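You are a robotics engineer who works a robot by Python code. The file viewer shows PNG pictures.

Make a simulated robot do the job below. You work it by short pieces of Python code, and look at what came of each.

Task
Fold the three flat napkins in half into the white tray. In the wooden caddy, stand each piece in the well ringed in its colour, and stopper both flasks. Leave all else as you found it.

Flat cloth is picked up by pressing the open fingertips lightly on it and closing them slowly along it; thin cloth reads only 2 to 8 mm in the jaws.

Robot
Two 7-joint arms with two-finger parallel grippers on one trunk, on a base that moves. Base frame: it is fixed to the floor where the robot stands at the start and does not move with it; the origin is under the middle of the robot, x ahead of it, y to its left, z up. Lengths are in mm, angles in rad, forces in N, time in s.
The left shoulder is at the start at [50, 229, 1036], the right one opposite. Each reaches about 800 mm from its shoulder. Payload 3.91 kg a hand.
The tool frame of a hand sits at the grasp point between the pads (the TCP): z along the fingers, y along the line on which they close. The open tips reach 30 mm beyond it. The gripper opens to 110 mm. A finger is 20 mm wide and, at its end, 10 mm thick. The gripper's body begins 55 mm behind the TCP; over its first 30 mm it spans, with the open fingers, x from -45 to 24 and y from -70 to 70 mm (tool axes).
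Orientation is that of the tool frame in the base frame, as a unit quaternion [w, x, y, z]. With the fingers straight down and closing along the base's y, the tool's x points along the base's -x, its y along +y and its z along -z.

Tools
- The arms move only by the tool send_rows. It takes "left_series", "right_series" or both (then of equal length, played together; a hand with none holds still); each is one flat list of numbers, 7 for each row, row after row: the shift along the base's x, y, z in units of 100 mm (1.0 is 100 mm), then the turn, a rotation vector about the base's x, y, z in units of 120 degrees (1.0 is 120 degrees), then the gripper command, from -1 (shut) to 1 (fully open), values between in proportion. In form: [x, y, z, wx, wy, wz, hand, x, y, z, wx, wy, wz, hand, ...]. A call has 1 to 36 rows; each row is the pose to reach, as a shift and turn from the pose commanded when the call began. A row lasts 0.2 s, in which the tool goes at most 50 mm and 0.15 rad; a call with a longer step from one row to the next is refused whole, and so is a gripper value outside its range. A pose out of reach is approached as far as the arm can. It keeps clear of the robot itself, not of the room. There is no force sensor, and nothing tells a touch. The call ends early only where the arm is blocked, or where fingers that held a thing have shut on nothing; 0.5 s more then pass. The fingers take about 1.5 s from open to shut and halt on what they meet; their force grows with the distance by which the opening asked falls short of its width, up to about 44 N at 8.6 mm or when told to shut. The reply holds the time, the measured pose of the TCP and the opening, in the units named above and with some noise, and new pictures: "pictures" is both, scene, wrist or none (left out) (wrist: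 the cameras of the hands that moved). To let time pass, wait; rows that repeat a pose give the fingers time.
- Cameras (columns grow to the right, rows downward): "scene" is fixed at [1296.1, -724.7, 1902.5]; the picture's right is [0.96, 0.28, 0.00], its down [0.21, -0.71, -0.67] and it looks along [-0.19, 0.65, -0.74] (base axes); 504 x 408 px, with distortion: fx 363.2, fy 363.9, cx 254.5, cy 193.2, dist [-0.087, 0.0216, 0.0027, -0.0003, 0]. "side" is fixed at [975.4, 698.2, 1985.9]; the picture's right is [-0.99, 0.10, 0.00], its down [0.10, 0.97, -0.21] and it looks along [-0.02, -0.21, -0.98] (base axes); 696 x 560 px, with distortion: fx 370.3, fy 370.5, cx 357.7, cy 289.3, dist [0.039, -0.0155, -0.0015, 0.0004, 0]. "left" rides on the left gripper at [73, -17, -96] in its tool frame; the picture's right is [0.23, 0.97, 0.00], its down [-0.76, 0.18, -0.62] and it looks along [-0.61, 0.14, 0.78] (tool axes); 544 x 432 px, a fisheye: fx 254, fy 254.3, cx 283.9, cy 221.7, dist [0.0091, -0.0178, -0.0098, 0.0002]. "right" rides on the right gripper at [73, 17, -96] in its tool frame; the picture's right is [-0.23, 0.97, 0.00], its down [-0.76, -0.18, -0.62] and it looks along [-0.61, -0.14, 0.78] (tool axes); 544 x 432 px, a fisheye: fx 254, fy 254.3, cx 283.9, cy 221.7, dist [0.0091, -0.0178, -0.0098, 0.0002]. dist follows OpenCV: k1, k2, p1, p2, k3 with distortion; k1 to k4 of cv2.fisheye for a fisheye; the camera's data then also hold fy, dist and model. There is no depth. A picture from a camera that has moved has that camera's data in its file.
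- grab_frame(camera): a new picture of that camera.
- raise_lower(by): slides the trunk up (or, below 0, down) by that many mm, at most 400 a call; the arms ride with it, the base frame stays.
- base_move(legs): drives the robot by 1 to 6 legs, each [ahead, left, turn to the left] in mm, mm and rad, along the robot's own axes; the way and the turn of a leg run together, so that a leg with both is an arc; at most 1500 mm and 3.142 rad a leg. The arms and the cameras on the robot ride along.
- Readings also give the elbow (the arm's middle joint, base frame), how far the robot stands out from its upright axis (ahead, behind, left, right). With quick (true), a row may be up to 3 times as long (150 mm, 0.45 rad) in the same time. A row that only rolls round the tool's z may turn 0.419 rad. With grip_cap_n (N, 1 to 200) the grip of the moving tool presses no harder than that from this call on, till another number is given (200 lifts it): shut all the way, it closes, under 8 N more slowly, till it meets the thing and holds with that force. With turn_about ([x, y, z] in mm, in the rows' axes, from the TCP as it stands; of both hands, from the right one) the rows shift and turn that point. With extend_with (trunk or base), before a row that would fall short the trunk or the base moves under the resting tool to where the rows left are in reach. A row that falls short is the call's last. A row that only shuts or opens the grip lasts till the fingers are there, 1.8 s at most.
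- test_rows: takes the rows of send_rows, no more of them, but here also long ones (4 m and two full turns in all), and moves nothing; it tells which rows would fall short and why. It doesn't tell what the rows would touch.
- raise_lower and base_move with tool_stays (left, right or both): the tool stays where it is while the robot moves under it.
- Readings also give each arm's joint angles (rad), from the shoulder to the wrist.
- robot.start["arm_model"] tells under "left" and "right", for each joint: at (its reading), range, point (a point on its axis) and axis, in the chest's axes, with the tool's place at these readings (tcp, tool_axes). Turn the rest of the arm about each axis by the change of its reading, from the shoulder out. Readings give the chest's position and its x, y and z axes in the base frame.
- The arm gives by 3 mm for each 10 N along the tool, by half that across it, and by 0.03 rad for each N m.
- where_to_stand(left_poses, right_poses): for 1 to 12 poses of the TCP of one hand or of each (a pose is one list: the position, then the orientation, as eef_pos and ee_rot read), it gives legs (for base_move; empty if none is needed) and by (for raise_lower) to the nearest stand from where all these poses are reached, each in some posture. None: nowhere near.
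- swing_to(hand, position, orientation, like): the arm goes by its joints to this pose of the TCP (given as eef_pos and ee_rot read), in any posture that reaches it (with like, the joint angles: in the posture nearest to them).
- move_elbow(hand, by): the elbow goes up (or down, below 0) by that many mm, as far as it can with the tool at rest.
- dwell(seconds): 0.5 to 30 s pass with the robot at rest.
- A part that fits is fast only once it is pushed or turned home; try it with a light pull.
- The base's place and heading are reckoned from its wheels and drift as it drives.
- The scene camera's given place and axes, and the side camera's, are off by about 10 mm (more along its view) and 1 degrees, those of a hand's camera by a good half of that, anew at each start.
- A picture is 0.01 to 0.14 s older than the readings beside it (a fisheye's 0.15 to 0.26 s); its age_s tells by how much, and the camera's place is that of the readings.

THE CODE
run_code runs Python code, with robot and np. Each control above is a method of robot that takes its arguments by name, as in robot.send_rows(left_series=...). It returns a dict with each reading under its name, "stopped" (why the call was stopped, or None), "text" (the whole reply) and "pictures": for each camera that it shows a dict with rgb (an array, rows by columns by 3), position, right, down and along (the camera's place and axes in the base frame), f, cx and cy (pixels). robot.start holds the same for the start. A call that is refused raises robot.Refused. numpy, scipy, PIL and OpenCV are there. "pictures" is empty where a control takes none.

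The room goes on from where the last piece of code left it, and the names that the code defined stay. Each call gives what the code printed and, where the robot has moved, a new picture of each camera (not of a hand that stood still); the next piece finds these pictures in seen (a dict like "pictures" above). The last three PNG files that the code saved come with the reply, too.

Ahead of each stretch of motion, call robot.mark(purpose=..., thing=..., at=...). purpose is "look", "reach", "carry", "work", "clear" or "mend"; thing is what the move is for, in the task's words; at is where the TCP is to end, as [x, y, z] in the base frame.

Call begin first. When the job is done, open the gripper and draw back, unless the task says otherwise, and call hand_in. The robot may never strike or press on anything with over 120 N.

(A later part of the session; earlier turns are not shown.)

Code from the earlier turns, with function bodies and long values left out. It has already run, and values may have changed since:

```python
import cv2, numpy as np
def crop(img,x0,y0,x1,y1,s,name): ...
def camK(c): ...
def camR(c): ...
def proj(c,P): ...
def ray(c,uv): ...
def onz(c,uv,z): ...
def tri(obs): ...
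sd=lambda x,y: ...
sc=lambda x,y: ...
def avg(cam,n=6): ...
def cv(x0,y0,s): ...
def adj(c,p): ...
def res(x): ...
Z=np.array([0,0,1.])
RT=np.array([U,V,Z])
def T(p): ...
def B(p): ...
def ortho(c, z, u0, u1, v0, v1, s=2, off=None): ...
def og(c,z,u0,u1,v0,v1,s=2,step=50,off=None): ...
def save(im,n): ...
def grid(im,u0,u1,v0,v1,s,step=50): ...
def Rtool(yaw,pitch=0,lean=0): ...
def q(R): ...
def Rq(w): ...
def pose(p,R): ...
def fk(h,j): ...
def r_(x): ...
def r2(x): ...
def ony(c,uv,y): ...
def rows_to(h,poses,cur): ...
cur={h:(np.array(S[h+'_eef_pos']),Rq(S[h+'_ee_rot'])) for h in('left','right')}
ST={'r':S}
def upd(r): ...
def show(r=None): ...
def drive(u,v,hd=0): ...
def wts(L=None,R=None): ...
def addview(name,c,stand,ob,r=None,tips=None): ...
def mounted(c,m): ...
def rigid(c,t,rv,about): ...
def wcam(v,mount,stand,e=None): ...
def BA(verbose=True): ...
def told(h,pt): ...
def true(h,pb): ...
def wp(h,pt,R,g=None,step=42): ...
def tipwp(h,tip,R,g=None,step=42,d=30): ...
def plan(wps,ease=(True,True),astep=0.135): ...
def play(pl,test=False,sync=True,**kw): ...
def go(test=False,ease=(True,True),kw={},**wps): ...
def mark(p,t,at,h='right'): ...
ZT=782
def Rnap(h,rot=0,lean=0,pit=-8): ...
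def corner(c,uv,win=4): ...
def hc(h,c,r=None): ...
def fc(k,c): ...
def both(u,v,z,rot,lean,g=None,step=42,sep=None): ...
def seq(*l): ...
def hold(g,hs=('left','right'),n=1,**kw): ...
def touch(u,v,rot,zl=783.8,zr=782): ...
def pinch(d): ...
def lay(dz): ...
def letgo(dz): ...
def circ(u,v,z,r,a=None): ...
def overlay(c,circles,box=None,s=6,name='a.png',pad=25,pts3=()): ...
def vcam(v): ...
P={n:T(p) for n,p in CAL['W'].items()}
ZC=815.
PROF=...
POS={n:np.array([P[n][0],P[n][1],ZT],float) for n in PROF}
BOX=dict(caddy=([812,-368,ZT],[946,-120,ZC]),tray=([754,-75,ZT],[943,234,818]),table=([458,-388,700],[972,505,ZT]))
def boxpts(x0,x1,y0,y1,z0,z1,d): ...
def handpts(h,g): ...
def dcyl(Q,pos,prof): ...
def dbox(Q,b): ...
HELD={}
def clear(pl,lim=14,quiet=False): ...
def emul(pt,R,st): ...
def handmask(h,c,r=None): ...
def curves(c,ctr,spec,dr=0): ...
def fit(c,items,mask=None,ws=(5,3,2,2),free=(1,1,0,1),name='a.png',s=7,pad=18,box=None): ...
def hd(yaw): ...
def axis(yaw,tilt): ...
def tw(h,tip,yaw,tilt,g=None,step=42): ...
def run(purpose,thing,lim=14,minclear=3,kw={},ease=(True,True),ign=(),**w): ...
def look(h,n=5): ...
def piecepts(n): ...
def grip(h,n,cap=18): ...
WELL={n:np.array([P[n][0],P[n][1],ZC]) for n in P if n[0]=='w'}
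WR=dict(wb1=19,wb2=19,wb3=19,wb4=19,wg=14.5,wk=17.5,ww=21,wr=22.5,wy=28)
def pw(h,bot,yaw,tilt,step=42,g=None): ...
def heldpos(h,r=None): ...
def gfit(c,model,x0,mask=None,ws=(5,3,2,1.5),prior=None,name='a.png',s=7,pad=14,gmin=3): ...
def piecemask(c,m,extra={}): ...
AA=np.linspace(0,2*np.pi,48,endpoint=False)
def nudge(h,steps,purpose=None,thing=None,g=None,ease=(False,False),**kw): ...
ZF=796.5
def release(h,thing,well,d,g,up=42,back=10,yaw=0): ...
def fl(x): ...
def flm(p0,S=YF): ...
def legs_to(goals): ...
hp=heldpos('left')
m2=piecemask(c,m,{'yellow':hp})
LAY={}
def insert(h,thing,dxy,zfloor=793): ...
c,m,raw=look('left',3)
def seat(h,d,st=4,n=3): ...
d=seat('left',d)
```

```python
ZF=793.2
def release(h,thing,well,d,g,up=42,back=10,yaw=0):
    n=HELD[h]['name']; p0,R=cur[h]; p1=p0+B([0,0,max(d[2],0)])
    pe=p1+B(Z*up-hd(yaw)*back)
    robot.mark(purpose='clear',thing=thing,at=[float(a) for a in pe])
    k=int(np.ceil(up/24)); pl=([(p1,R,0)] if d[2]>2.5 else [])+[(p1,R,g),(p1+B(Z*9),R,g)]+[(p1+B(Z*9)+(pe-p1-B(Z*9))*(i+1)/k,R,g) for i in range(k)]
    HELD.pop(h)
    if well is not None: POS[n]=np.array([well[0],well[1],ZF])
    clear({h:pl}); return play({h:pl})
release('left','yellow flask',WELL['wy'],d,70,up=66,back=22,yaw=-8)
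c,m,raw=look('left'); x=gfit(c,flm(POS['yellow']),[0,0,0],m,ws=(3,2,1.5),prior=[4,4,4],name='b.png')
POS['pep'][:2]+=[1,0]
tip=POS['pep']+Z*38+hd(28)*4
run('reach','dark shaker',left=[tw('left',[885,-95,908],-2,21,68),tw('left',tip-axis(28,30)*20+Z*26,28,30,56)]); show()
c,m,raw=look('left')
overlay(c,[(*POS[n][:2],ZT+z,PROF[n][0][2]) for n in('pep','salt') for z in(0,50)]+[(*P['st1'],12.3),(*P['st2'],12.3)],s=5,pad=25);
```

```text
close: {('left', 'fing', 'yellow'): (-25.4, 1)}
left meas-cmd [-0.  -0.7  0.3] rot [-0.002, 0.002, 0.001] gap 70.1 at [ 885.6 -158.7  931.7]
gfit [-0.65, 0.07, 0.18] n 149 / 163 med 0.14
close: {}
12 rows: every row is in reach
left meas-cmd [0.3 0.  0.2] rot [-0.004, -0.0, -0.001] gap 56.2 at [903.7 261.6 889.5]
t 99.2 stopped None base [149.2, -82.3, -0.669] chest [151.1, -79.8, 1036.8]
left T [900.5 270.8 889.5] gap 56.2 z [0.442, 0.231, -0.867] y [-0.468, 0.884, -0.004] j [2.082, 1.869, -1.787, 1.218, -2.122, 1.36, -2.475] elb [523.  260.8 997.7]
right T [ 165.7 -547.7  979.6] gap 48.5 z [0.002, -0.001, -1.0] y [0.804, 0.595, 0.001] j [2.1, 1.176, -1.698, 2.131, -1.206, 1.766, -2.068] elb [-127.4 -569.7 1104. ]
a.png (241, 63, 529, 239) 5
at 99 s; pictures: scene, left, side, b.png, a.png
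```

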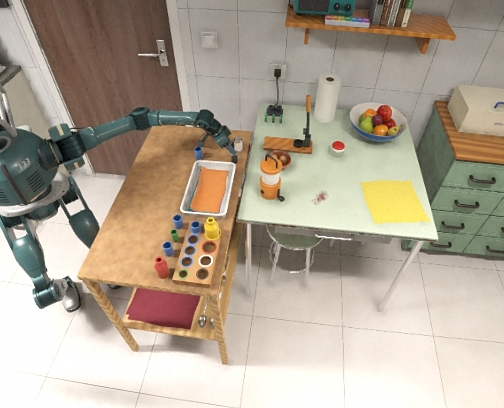

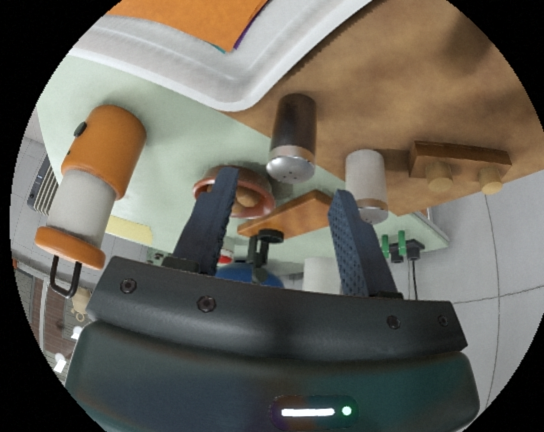

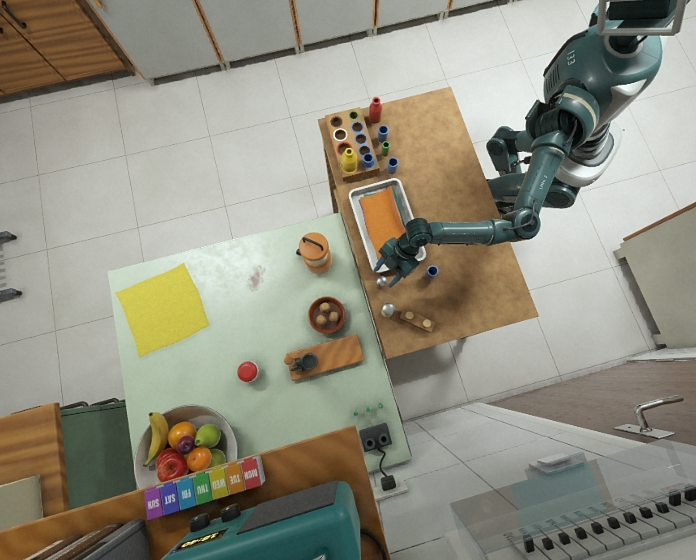

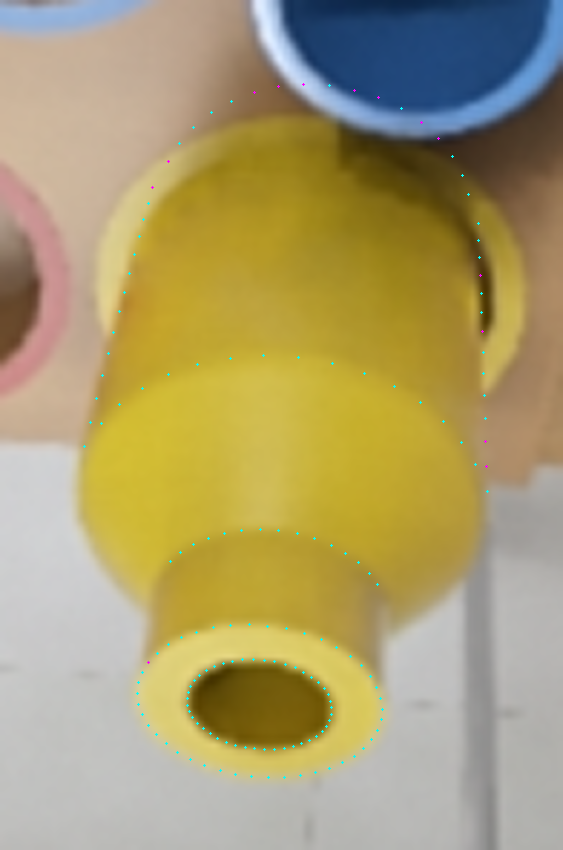

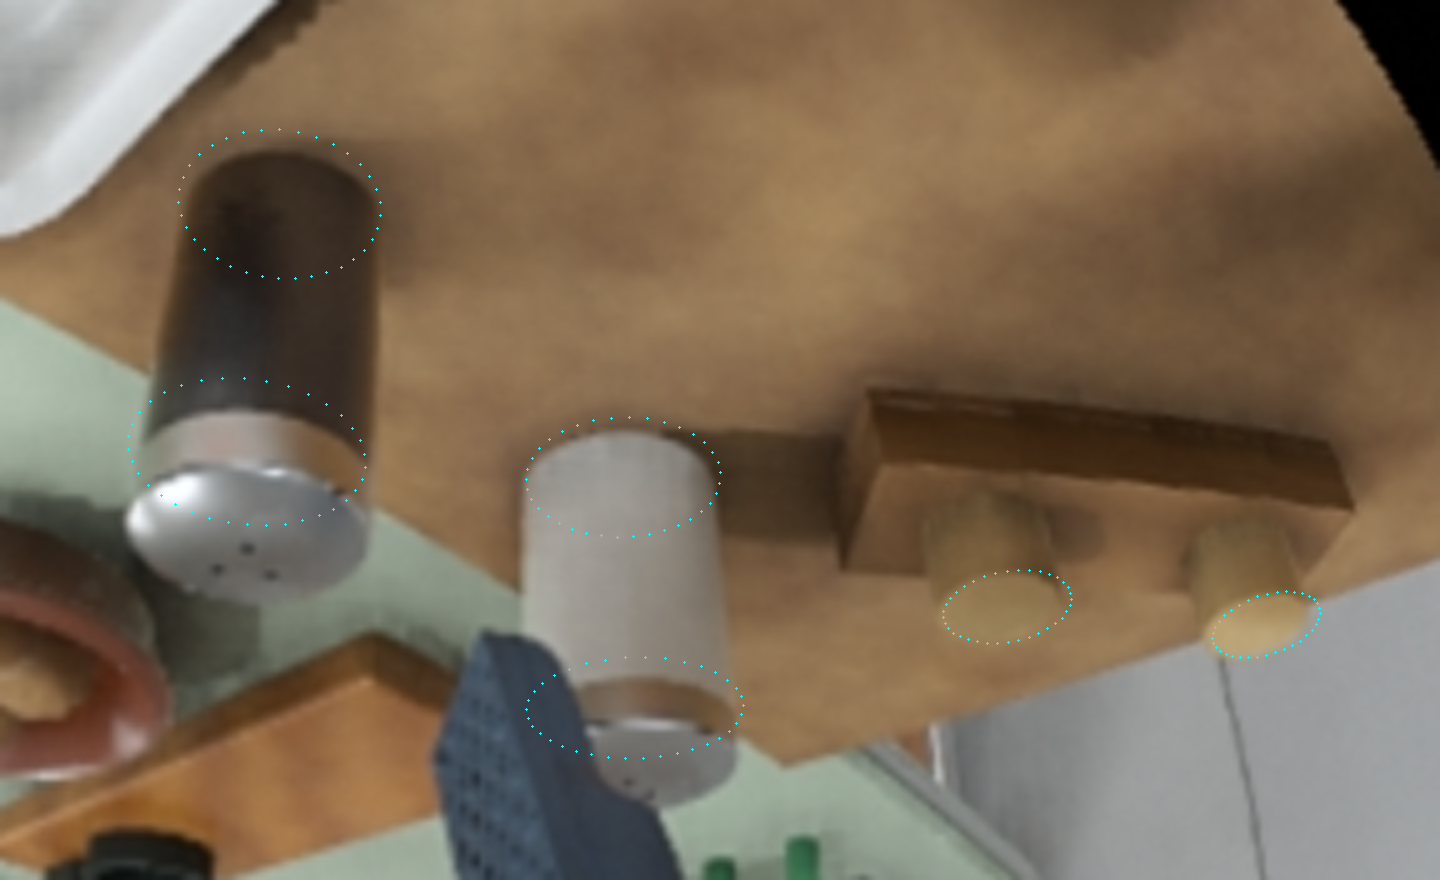

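```python
def shk(p0): return lambda x:curves(c,p0+[x[0],x[1],0],[('c',0,x[2]-0.7,-70,70,1),('s',3,48,x[2]),('c',x[3],x[2],-65,65,0)])
xs=gfit(c,shk(POS['salt']),[3,1,19,50],m,ws=(3,2,1.5),prior=[5,5,1,3],name='b.png')
xp=gfit(c,shk(POS['pep']),[3,1,15.2,52],m,ws=(3,2,1.5),prior=[5,5,1,3],name='a.png')
POS['pep'][:2]+=xp[:2]; POS['salt'][:2]+=xs[:2]; PROF['pep']=[(0,64,15.3)]; PROF['salt']=[(0,63,19)]
tip=POS['pep']+Z*38+hd(28)*4
run('reach','dark shaker',left=[tw('left',tip,28,30,48,step=16)])
grip('left','pep',20)
c,m,raw=look('left'); hp=heldpos('left'); print(hp,POS['pep'])
x=gfit(c,shk(hp),[0,0,xp[2],xp[3]],m,ws=(3,2,1.5),prior=[5,5,1,3],name='c.png')
```

```text
gfit [2.84, 1.97, 18.75, 51.54] n 47 / 61 med 0.11
gfit [1.63, 2.53, 15.26, 52.42] n 59 / 61 med 0.26
close: {('left', 'fing', 'pep'): (8.7, 4), ('left', 'fing', 'tray'): (6.4, 4)}
4 rows: every row is in reach
left meas-cmd [-0.3 -0.1 -0.4] rot [-0.004, -0.0, -0.001] gap 49.4 at [913.6 268.7 845.6]
left meas-cmd [-0.3 -0.1 -0.4] rot [-0.002, -0.0, -0.001] gap 31.2 at [913.6 268.7 845.6]
held pep bottom in tool [22.   0.  60.7]
[923.6 273.9 782. ] [923.6 274.  782. ]
gfit [-0.71, -0.05, 15.13, 51.76] n 44 / 61 med 0.2
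at 102 s; pictures: scene, left, side, b.png, a.png, c.png
```

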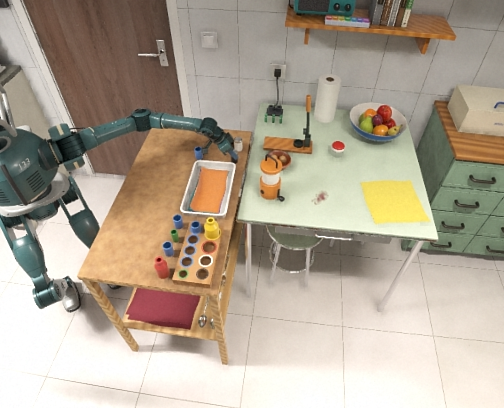

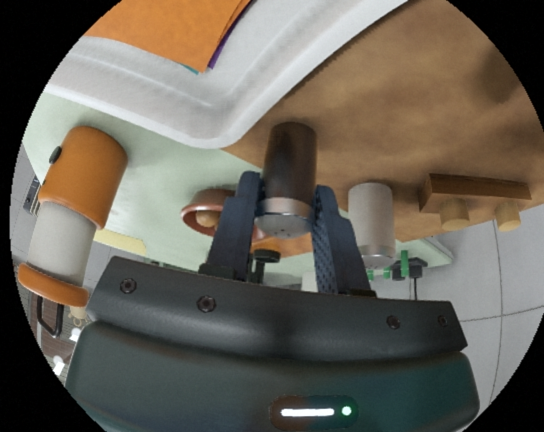

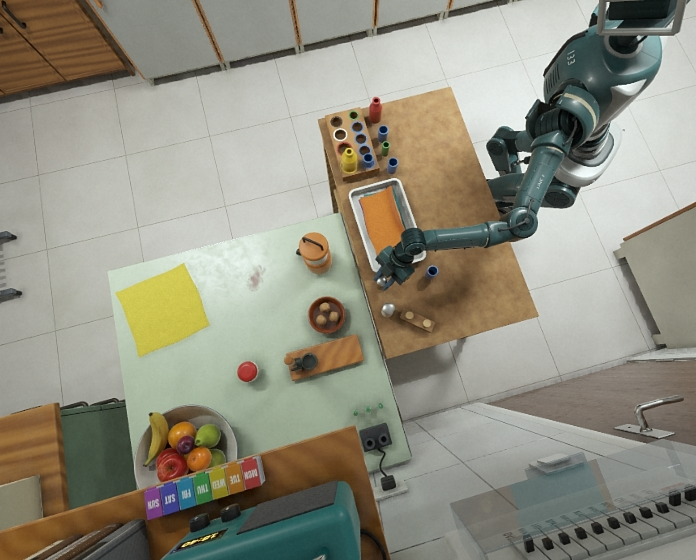

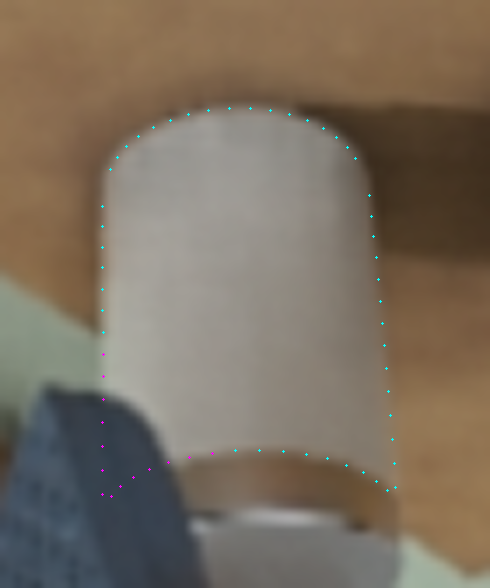

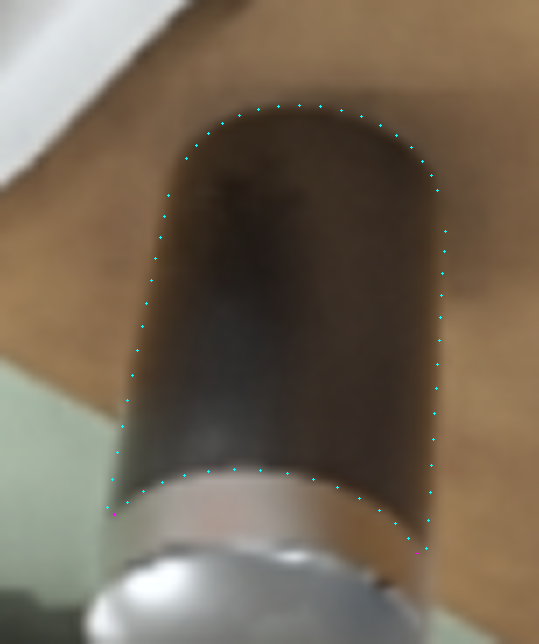

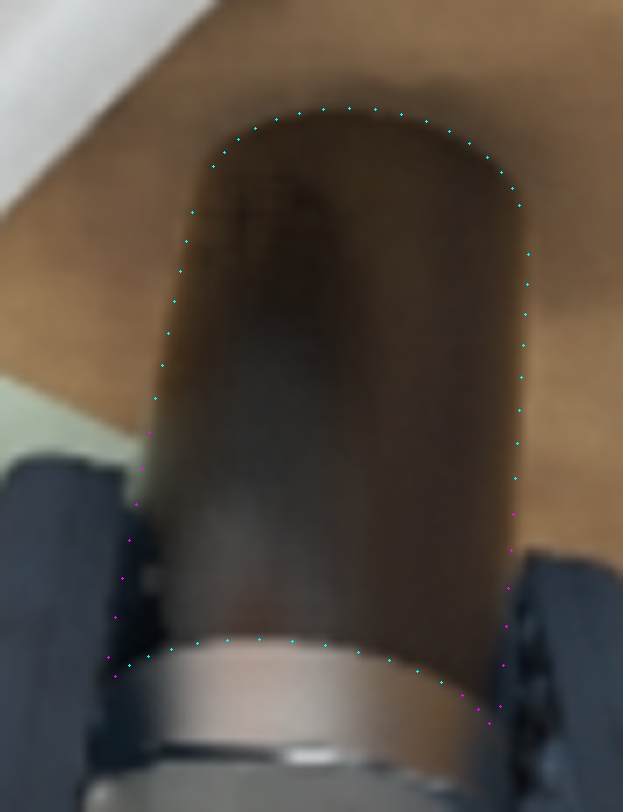

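```python
def shift_held(h,dx):
    R=RT@Rq(ST['r'][h+'_ee_rot']).as_matrix(); d=R.T@np.array(dx,float); HELD[h]['o']=HELD[h]['o']+d; HELD[h]['pts']=HELD[h]['pts']+d
shift_held('left',[x[0],x[1],0])
def wellfit(c,m2,ns,name='b.png',dz=2.0,x0=(0,0)):
    t=WELL[ns[0]]
    def mod(x):
        out=[]
        for n in ns:
            d=WELL[n]-t; a=x[3]/100
            for r in(WR[n],WR[n]+4.9): out.append(circ(t[0]+x[0]+d[0]-a*d[1],t[1]+x[1]+d[1]+a*d[0],ZC+0.6+x[2],r,AA))
        return out
    x=gfit(c,mod,[*x0,0,0],m2,ws=(3,2.5,2,1.5),prior=[8,8,dz,1.5],name=name)
    y=gfit(c,lambda y:[circ(t[0]+y[0],t[1]+y[1],ZC+0.6+x[2],r,AA) for r in(WR[ns[0]],WR[ns[0]]+4.9)],x[:2],m2,ws=(1.5,1.5),prior=[3,3],name=None)
    return t+[y[0],y[1],0.6+x[2]]
w=WELL['wk']
run('carry','dark shaker',left=[pw('left',POS['pep']+[-3,0,40],28,30,20),pw('left',[895,215,852],24,30,34),pw('left',[850,-90,868],-6,30),pw('left',[850,-215,868],-16,30),pw('left',[897,-318,858],-24,30,34),pw('left',w+Z*20,-25,30,18)],ign=[('held','table')]); show()
c,m,raw=look('left'); hp=heldpos('left'); print('held',hp,'well',w)
x=gfit(c,shk(hp),[0,0,15.15,51.8],m,ws=(3,2,1.5),prior=[3,3,.3,1],name='a.png')
m2=piecemask(c,m,{'pep':hp}); t=wellfit(c,m2,['wk','ww','wg','wb1','wb2']); print('target',t,'corr',t[:2]-hp[:2]-x[:2])
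```

```text
close: {('left', 'fing', 'tray'): (13.9, 1), ('left', 'held', 'table'): (3.7, 1)}
21 rows: every row is in reach
left meas-cmd [ 0.1 -0.4 -0.3] rot [0.0, 0.003, 0.003] gap 31.2 at [ 905.7 -334.8  898.3]
t 106.6 stopped None base [149.2, -82.3, -0.669] chest [151.1, -79.7, 1037.0]
left T [ 911.9 -325.4  898.3] gap 31.2 z [0.451, -0.21, -0.868] y [0.42, 0.908, -0.001] j [1.73, 0.696, -1.833, 0.857, -1.669, 1.093, -2.52] elb [ 641.8  -48.  1070.9]
right T [ 165.8 -547.7  979.6] gap 48.5 z [0.002, -0.001, -1.0] y [0.804, 0.595, 0.001] j [2.1, 1.176, -1.698, 2.131, -1.206, 1.766, -2.068] elb [-127.4 -569.7 1104. ]
held [ 915.3 -339.   834.7] well [ 915.4 -338.6  815. ]
gfit [-0.1, -0.13, 15.28, 51.97] n 43 / 61 med 0.3
gfit [1.92, 0.62, -1.21, 0.28] n 379 / 480 med 0.3
gfit [0.91, 0.85] n 61 / 96 med 0.45
target [ 916.3 -337.8  814.4] corr [1.1 1.3]
at 107 s; pictures: scene, left, side, a.png, b.png
```

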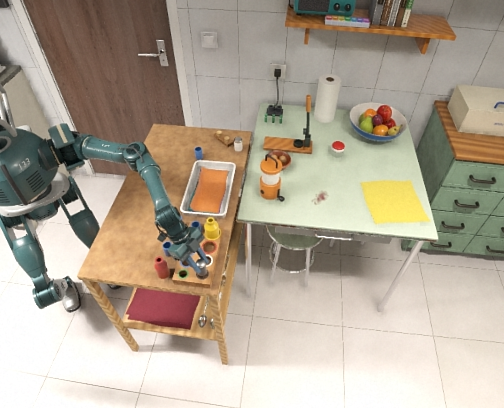

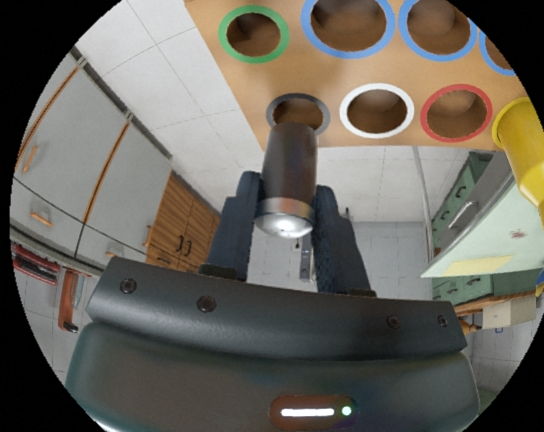

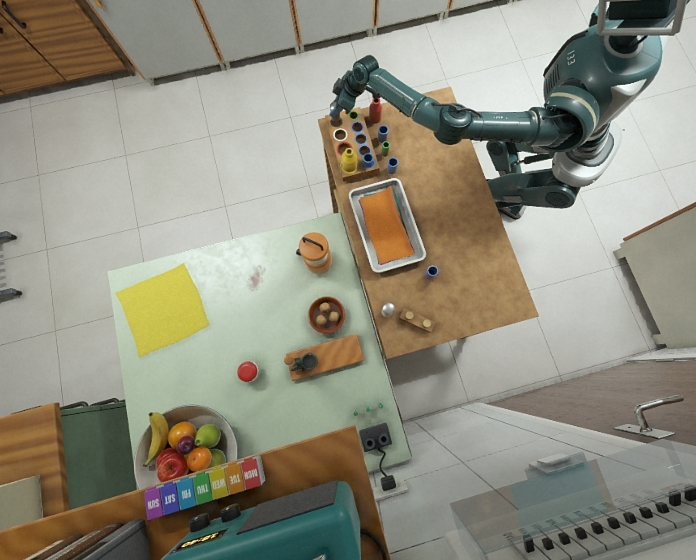

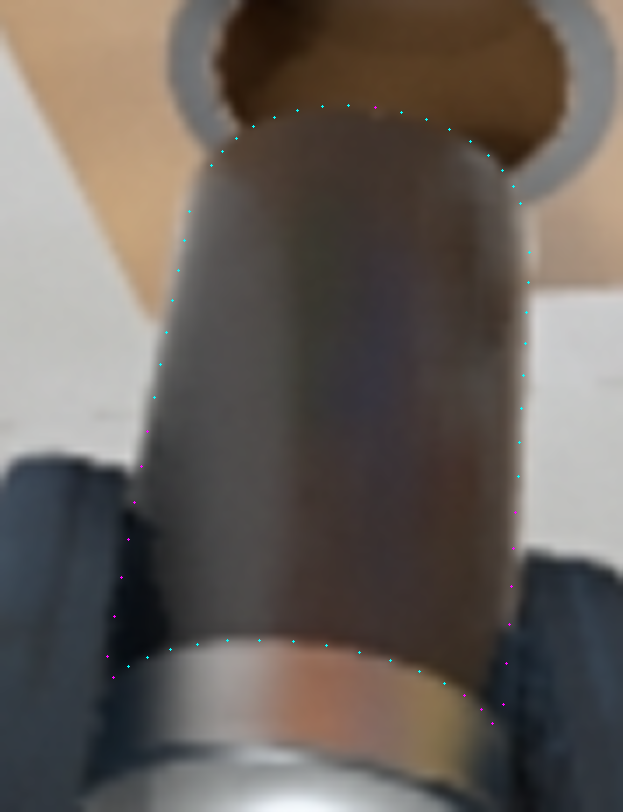

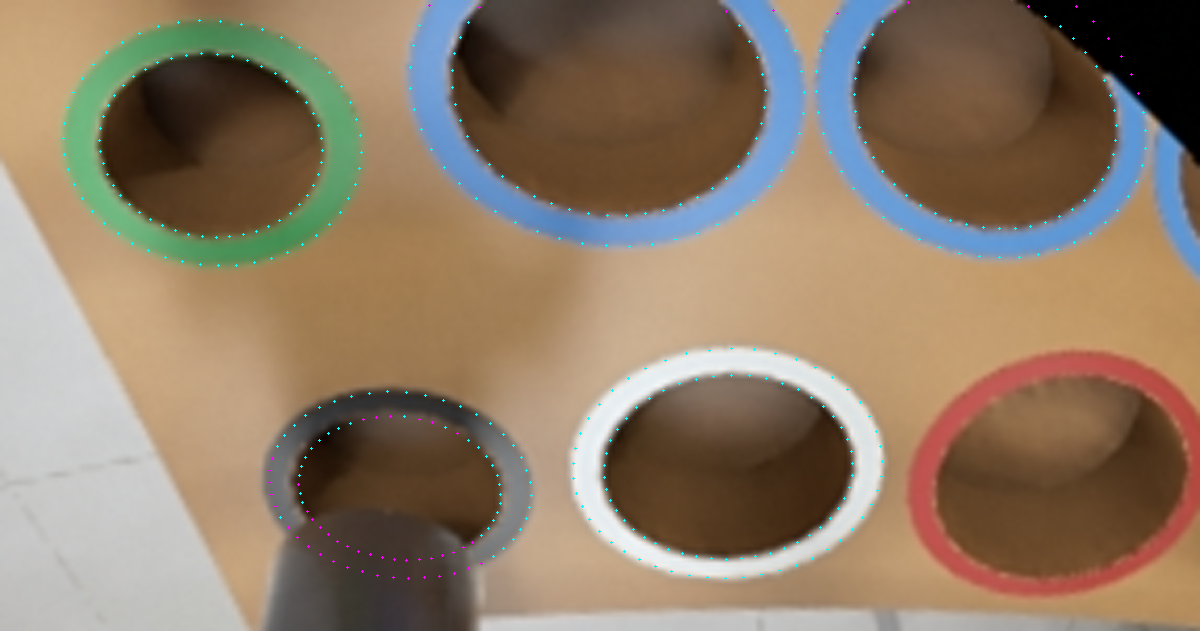

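```python
for n in('wk','ww','wg','wb1','wb2','wr'):
    w=WELL[n]; print(n,w[:2],round(WR[n],2),end=' ')
    y=gfit(c,lambda y:[circ(w[0]+y[0],w[1]+y[1],814.4,r,AA) for r in y[2:4]],[1.5,.8,WR[n]+.2,WR[n]+5],m2,ws=(2,1.5,1.5),prior=[5,5,1.5,1.5],name='b.png' if n=='wk' else None,s=12,gmin=2)
crop(c['rgb'],240,110,340,245,8,'a.png')
```

```text
wk [ 915.4 -338.6] 16.56 gfit [1.66, 0.35, 17.2, 22.08] n 66 / 96 med 0.13
ww [ 915.2 -285.1] 20.14 gfit [1.66, 0.51, 20.36, 25.27] n 96 / 96 med 0.11
wg [ 848.5 -348.2] 14.29 gfit [2.01, 0.51, 14.4, 19.17] n 96 / 96 med 0.12
wb1 [ 848.6 -298.2] 18.7 gfit [1.73, 0.36, 18.9, 23.73] n 66 / 96 med 0.11
wb2 [ 848.5 -249.6] 18.64 gfit [1.64, 0.43, 18.8, 23.58] n 69 / 96 med 0.11
wr [ 914.5 -226.6] 23.38 gfit [1.67, 0.59, 23.56, 28.52] n 88 / 96 med 0.1
at 107 s; pictures: b.png, a.png
```

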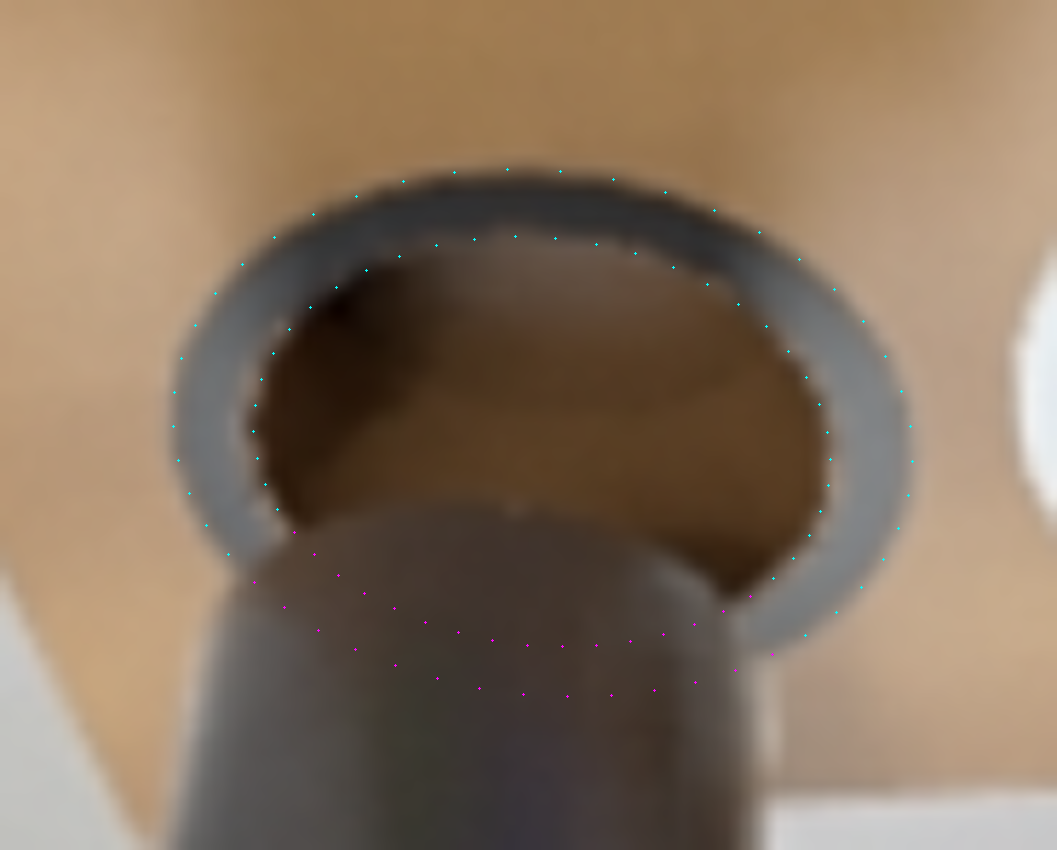

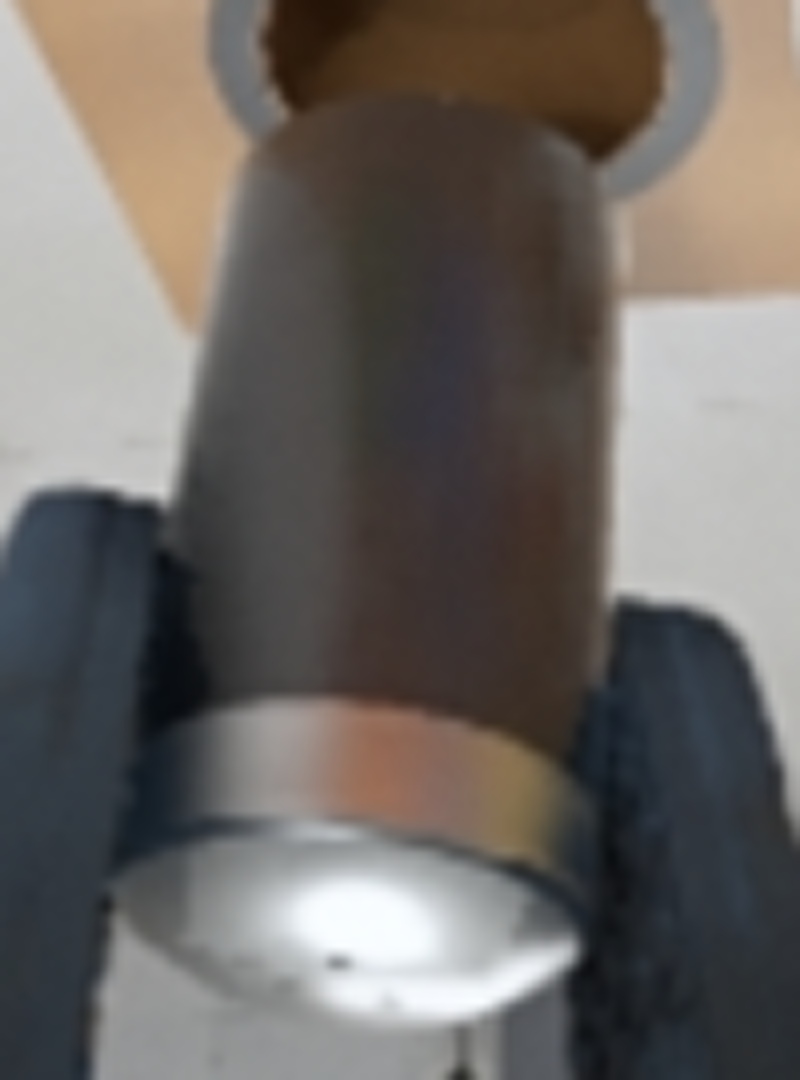

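```python
WR['wk']=17.05
d,ok=insert('left','dark shaker',[-0.1,1.7],792)
if ok: d=seat('left',d,3)
c,m,raw=look('left',3); crop(c['rgb'],220,90,360,250,6,'a.png')
```

```text
left meas-cmd [-0.2 -0.6 -0.3] rot [0.002, 0.003, 0.004] gap 31.2 at [ 905.4 -333.3  874.6]
left meas-cmd [-0.3 -0.4  5.1] rot [0.001, -0.001, 0.004] gap 31.2 at [ 905.3 -333.1  861. ]
bottom [ 915.2 -337.2  797.4]
bottom [ 915.2 -337.2  797.4] give [-0.3 -0.4  5.1]
at 108 s; pictures: scene, left, side, a.png
```

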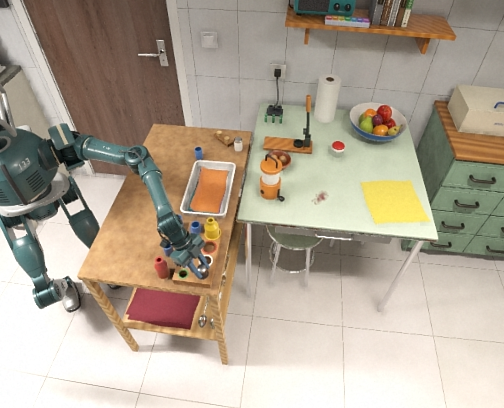

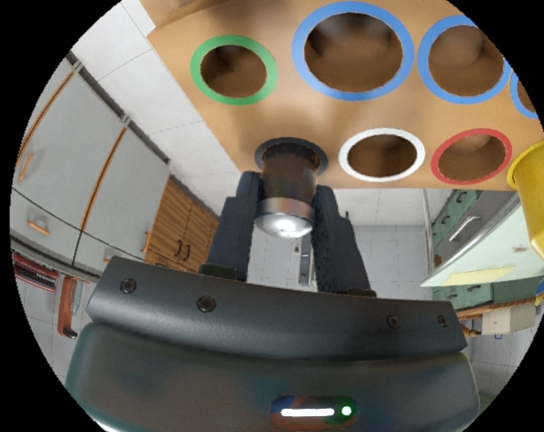

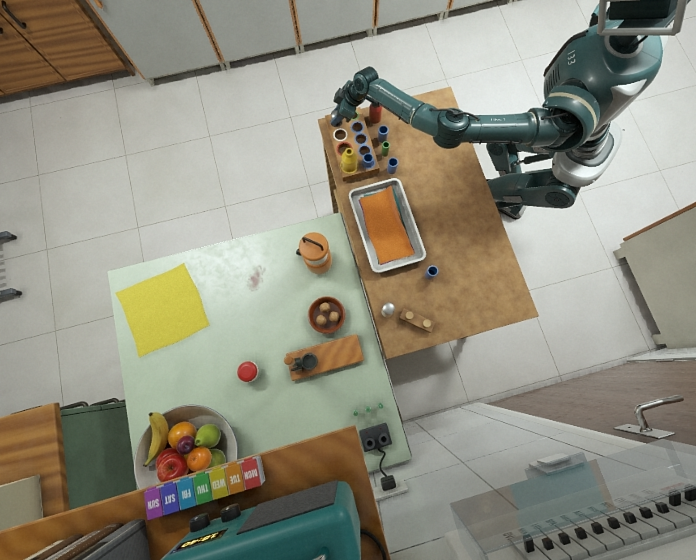

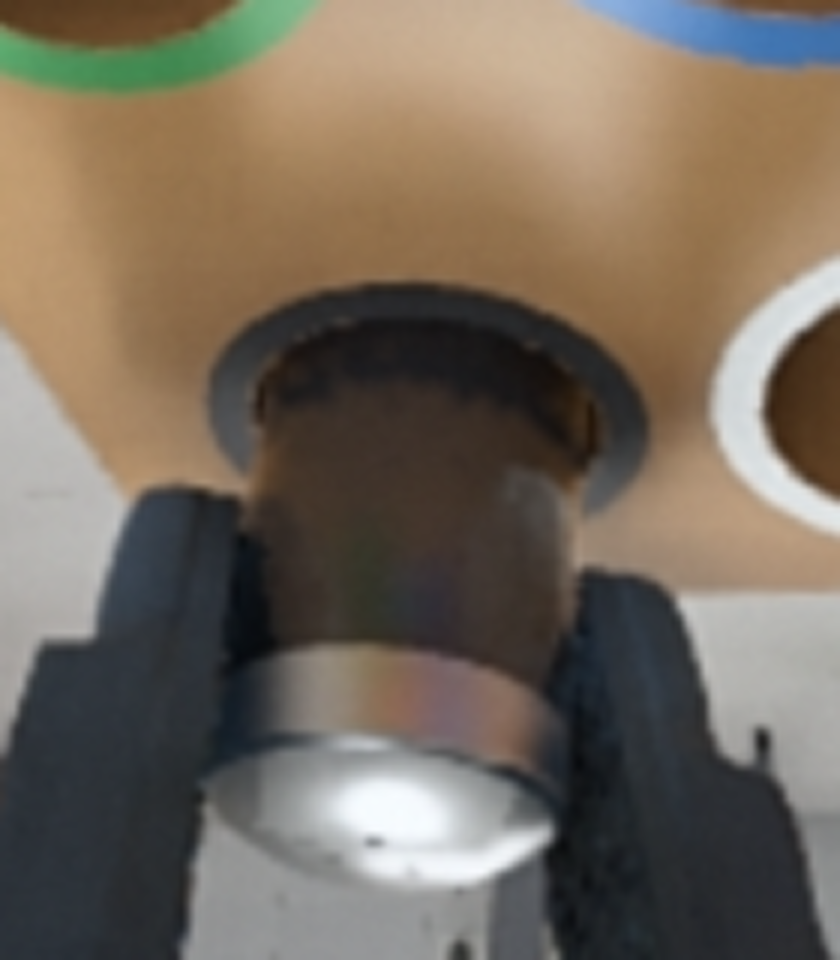

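```python
hp=heldpos('left'); xb=gfit(c,lambda x:curves(c,hp+[x[0],x[1],0],[('s',22,48,15.15),('c',x[2],15.15,-65,65,0)]),[0,0,51.8],m,ws=(2,1.5),prior=[.5,3,3],name=None)
clear({'left':[(cur['left'][0]+B(d),cur['left'][1],0)]},30)
release('left','dark shaker',WELL['wk'],d,46,up=46,back=16,yaw=-25)
c,m,raw=look('left'); xa=gfit(c,lambda x:curves(c,hp+[x[0],x[1],0],[('s',22,48,15.15),('c',x[2],15.15,-65,65,0)]),[0,0,51.8],m,ws=(2,1.5),prior=[.5,3,3],name='b.png')
```

```text
gfit [-0.11, -0.13, 51.76] n 17 / 44 med 0.1
close: {('left', 'fing', 'caddy'): (11.7, 1), ('left', 'body', 'red'): (14.1, 1), ('left', 'held', 'caddy'): (-15.4, 1), ('left', 'held', 'table'): (12.0, 1)}
close: {('left', 'fing', 'pep'): (-14.1, 1), ('left', 'fing', 'caddy'): (11.7, 1)}
left meas-cmd [-0.6 -0.   0. ] rot [0.0, -0.003, 0.004] gap 46.1 at [ 890.6 -325.7  907. ]
gfit [-0.74, -0.46, 51.53] n 40 / 44 med 0.17
at 110 s; pictures: scene, left, side, b.png
```

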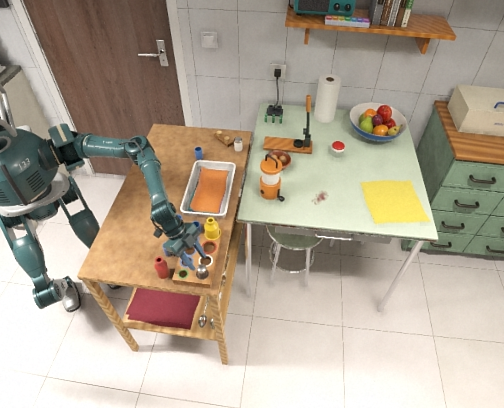

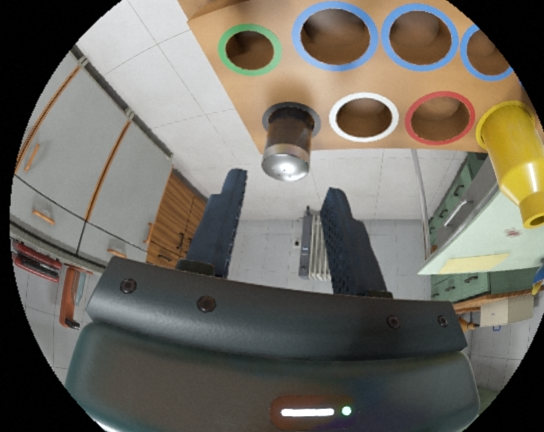

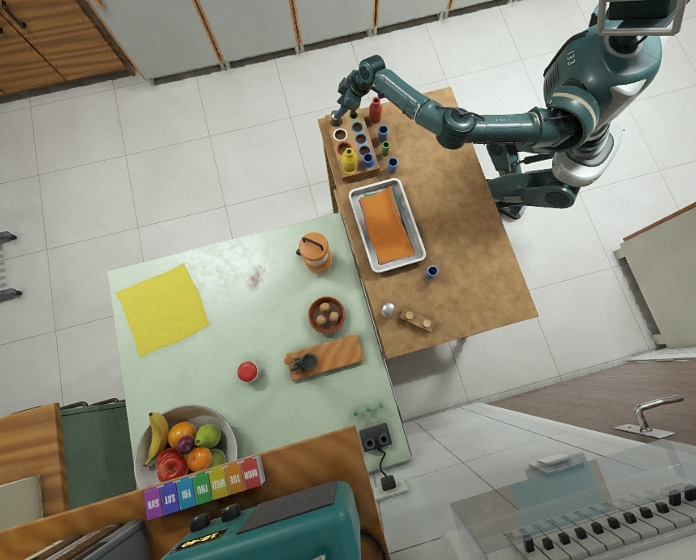

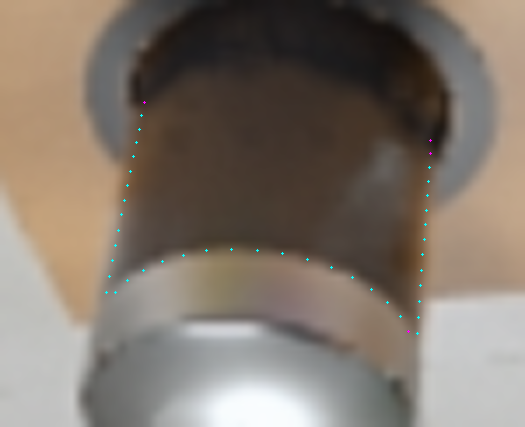

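```python
POS['pep'][2]=796
tip=POS['salt']+Z*38+hd(33)*4
run('reach','white shaker',left=[tw('left',[858,-265,895],-20,30,48),tw('left',[850,-120,895],-8,30,52),tw('left',[885,255,885],24,31,58),tw('left',tip-axis(33,31)*20+Z*26,33,31,62)]); show()
c,m,raw=look('left'); H1=(c,m)
xs=gfit(c,shk(POS['salt']),[0,0,18.75,51.5],m,ws=(3,2,1.5),prior=[5,5,1,3],name='a.png')
```

```text
close: {}
18 rows: every row is in reach
left meas-cmd [-0.5  0.1 -0.1] rot [0.0, -0.002, 0.002] gap 63.1 at [908.7 351.6 888.8]
t 114.2 stopped None base [149.2, -82.3, -0.669] chest [151.0, -79.9, 1036.7]
left T [904.1 360.9 888.8] gap 63.1 z [0.433, 0.282, -0.856] y [-0.546, 0.837, -0.001] j [2.133, 1.841, -1.747, 0.911, -2.157, 1.279, -2.667] elb [530.1 255.5 999.9]
right T [ 165.7 -547.3  979.8] gap 48.5 z [0.002, -0.001, -1.0] y [0.804, 0.595, 0.001] j [2.1, 1.176, -1.698, 2.131, -1.206, 1.766, -2.068] elb [-127.4 -569.7 1104. ]
gfit [0.05, 0.22, 18.6, 52.17] n 61 / 61 med 0.13
at 114 s; pictures: scene, left, side, a.png
```

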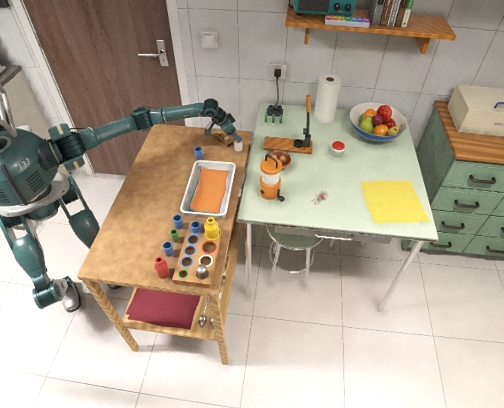

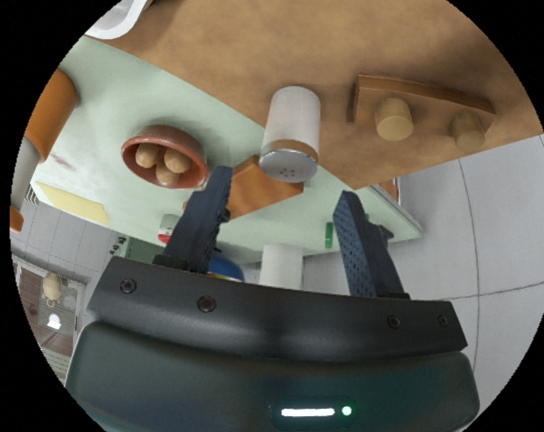

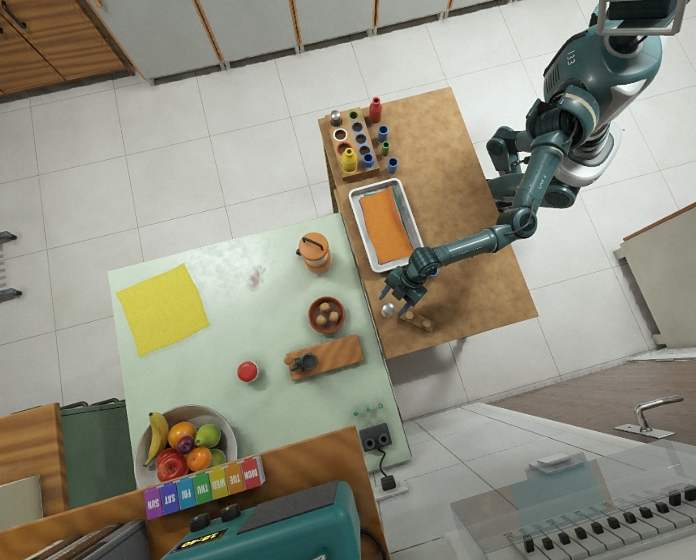

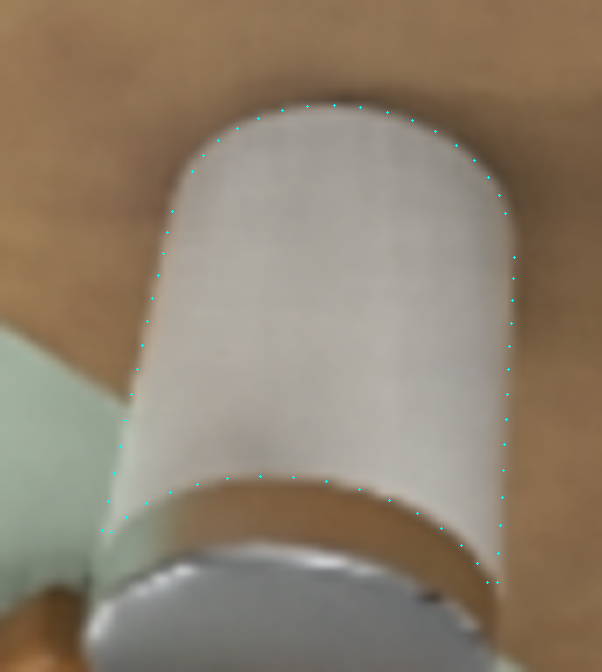

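```python
POS['salt'][:2]+=xs[:2]
tip=POS['salt']+Z*38+hd(33)*5
run('reach','white shaker',left=[tw('left',tip,33,31,54,step=16)])
grip('left','salt',20)
c,m,raw=look('left'); hp=heldpos('left'); print(hp,POS['salt'])
x=gfit(c,shk(hp),[0,0,xs[2],xs[3]],m,ws=(3,2,1.5),prior=[5,5,1,3],name='c.png')
```

```text
close: {('left', 'fing', 'salt'): (8.0, 4)}
4 rows: every row is in reach
left meas-cmd [ 0.1  0.6 -0. ] rot [0.0, -0.002, 0.002] gap 55.2 at [918.9 358.4 845.7]
left meas-cmd [0.2 0.3 0.2] rot [-0.001, -0.005, 0.002] gap 37.2 at [919.  358.1 845.9]
held salt bottom in tool [24.5  0.  59.9]
[927.6 363.5 782. ] [927.5 363.5 782. ]
gfit [0.13, 0.06, 18.64, 51.73] n 46 / 61 med 0.2
at 117 s; pictures: scene, left, side, c.png
```

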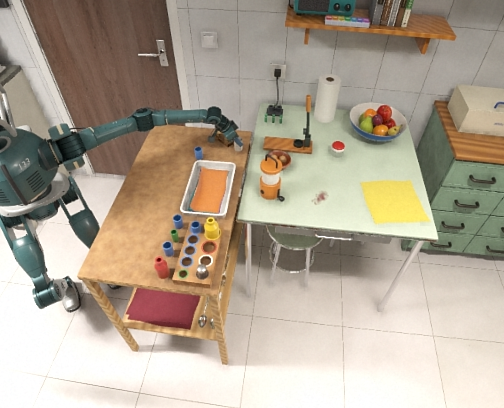

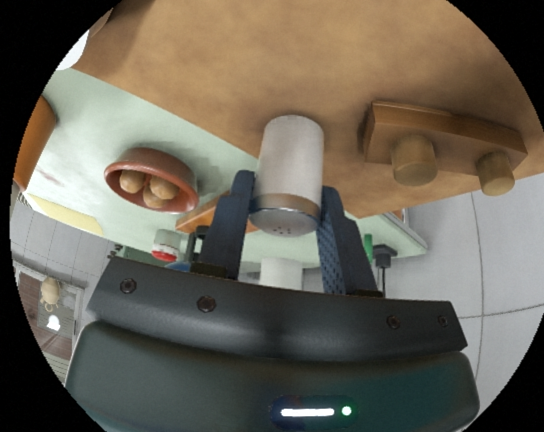

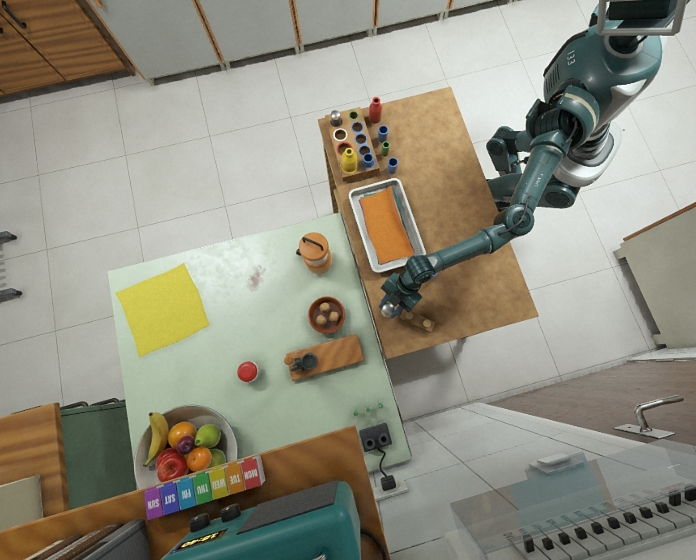

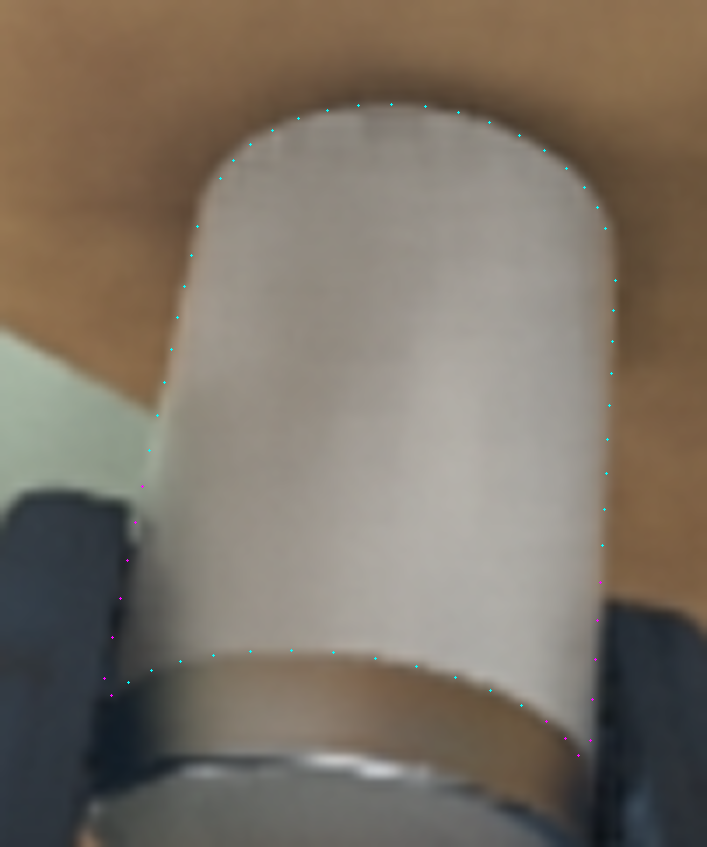

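```python
shift_held('left',hd(33)*0.9-Z*0.7+[x[0],x[1],0])
for n in WELL:
    if n not in('wy','wb4'): WELL[n]=WELL[n]+[1.2,0.4,0]
w=WELL['ww']
run('carry','white shaker',left=[pw('left',POS['salt']+[-3,-2,36],33,31,20),pw('left',[900,290,848],28,31,34),pw('left',[848,-90,868],-8,31),pw('left',[850,-215,868],-24,31),pw('left',[903,-274,856],-32,31,30),pw('left',w+Z*20,-33,31,16)],ign=[('held','table')]); show()
c,m,raw=look('left'); hp=heldpos('left'); print('held',hp,'well',w)
x=gfit(c,shk(hp),[0,0,18.77,52],m,ws=(3,2,1.5),prior=[3,3,.3,1],name='a.png')
m2=piecemask(c,m,{'salt':hp}); t=wellfit(c,m2,['ww','wr','wg','wb1','wb2','wb3']); print('target',t,'corr',t[:2]-hp[:2]-x[:2])
```

```text
close: {('left', 'held', 'table'): (2.3, 1)}
22 rows: every row is in reach
left meas-cmd [-0.3 -0.1  0.3] rot [0.0, -0.001, 0.001] gap 37.2 at [ 907.  -278.8  899.9]
t 121.9 stopped None base [149.2, -82.3, -0.669] chest [151.4, -79.9, 1037.0]
left T [ 912.3 -269.5  899.9] gap 37.2 z [0.433, -0.28, -0.857] y [0.543, 0.839, 0.001] j [1.794, 0.92, -1.885, 1.094, -1.634, 1.025, -2.656] elb [ 647.6   22.  1076. ]
right T [ 165.7 -547.2  979.8] gap 48.5 z [0.002, -0.001, -1.0] y [0.804, 0.595, 0.001] j [2.1, 1.176, -1.698, 2.131, -1.206, 1.765, -2.068] elb [-127.4 -569.7 1104. ]
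held [ 916.2 -284.7  835.3] well [ 916.4 -284.7  815. ]
gfit [-0.22, 0.13, 18.59, 52.14] n 44 / 61 med 0.18
gfit [-0.8, -0.7, 1.0, 0.14] n 452 / 576 med 0.29
gfit [-1.33, -0.63] n 60 / 96 med 0.11
target [ 915.1 -285.3  816.6] corr [-0.9 -0.7]
at 122 s; pictures: scene, left, side, a.png, b.png
```

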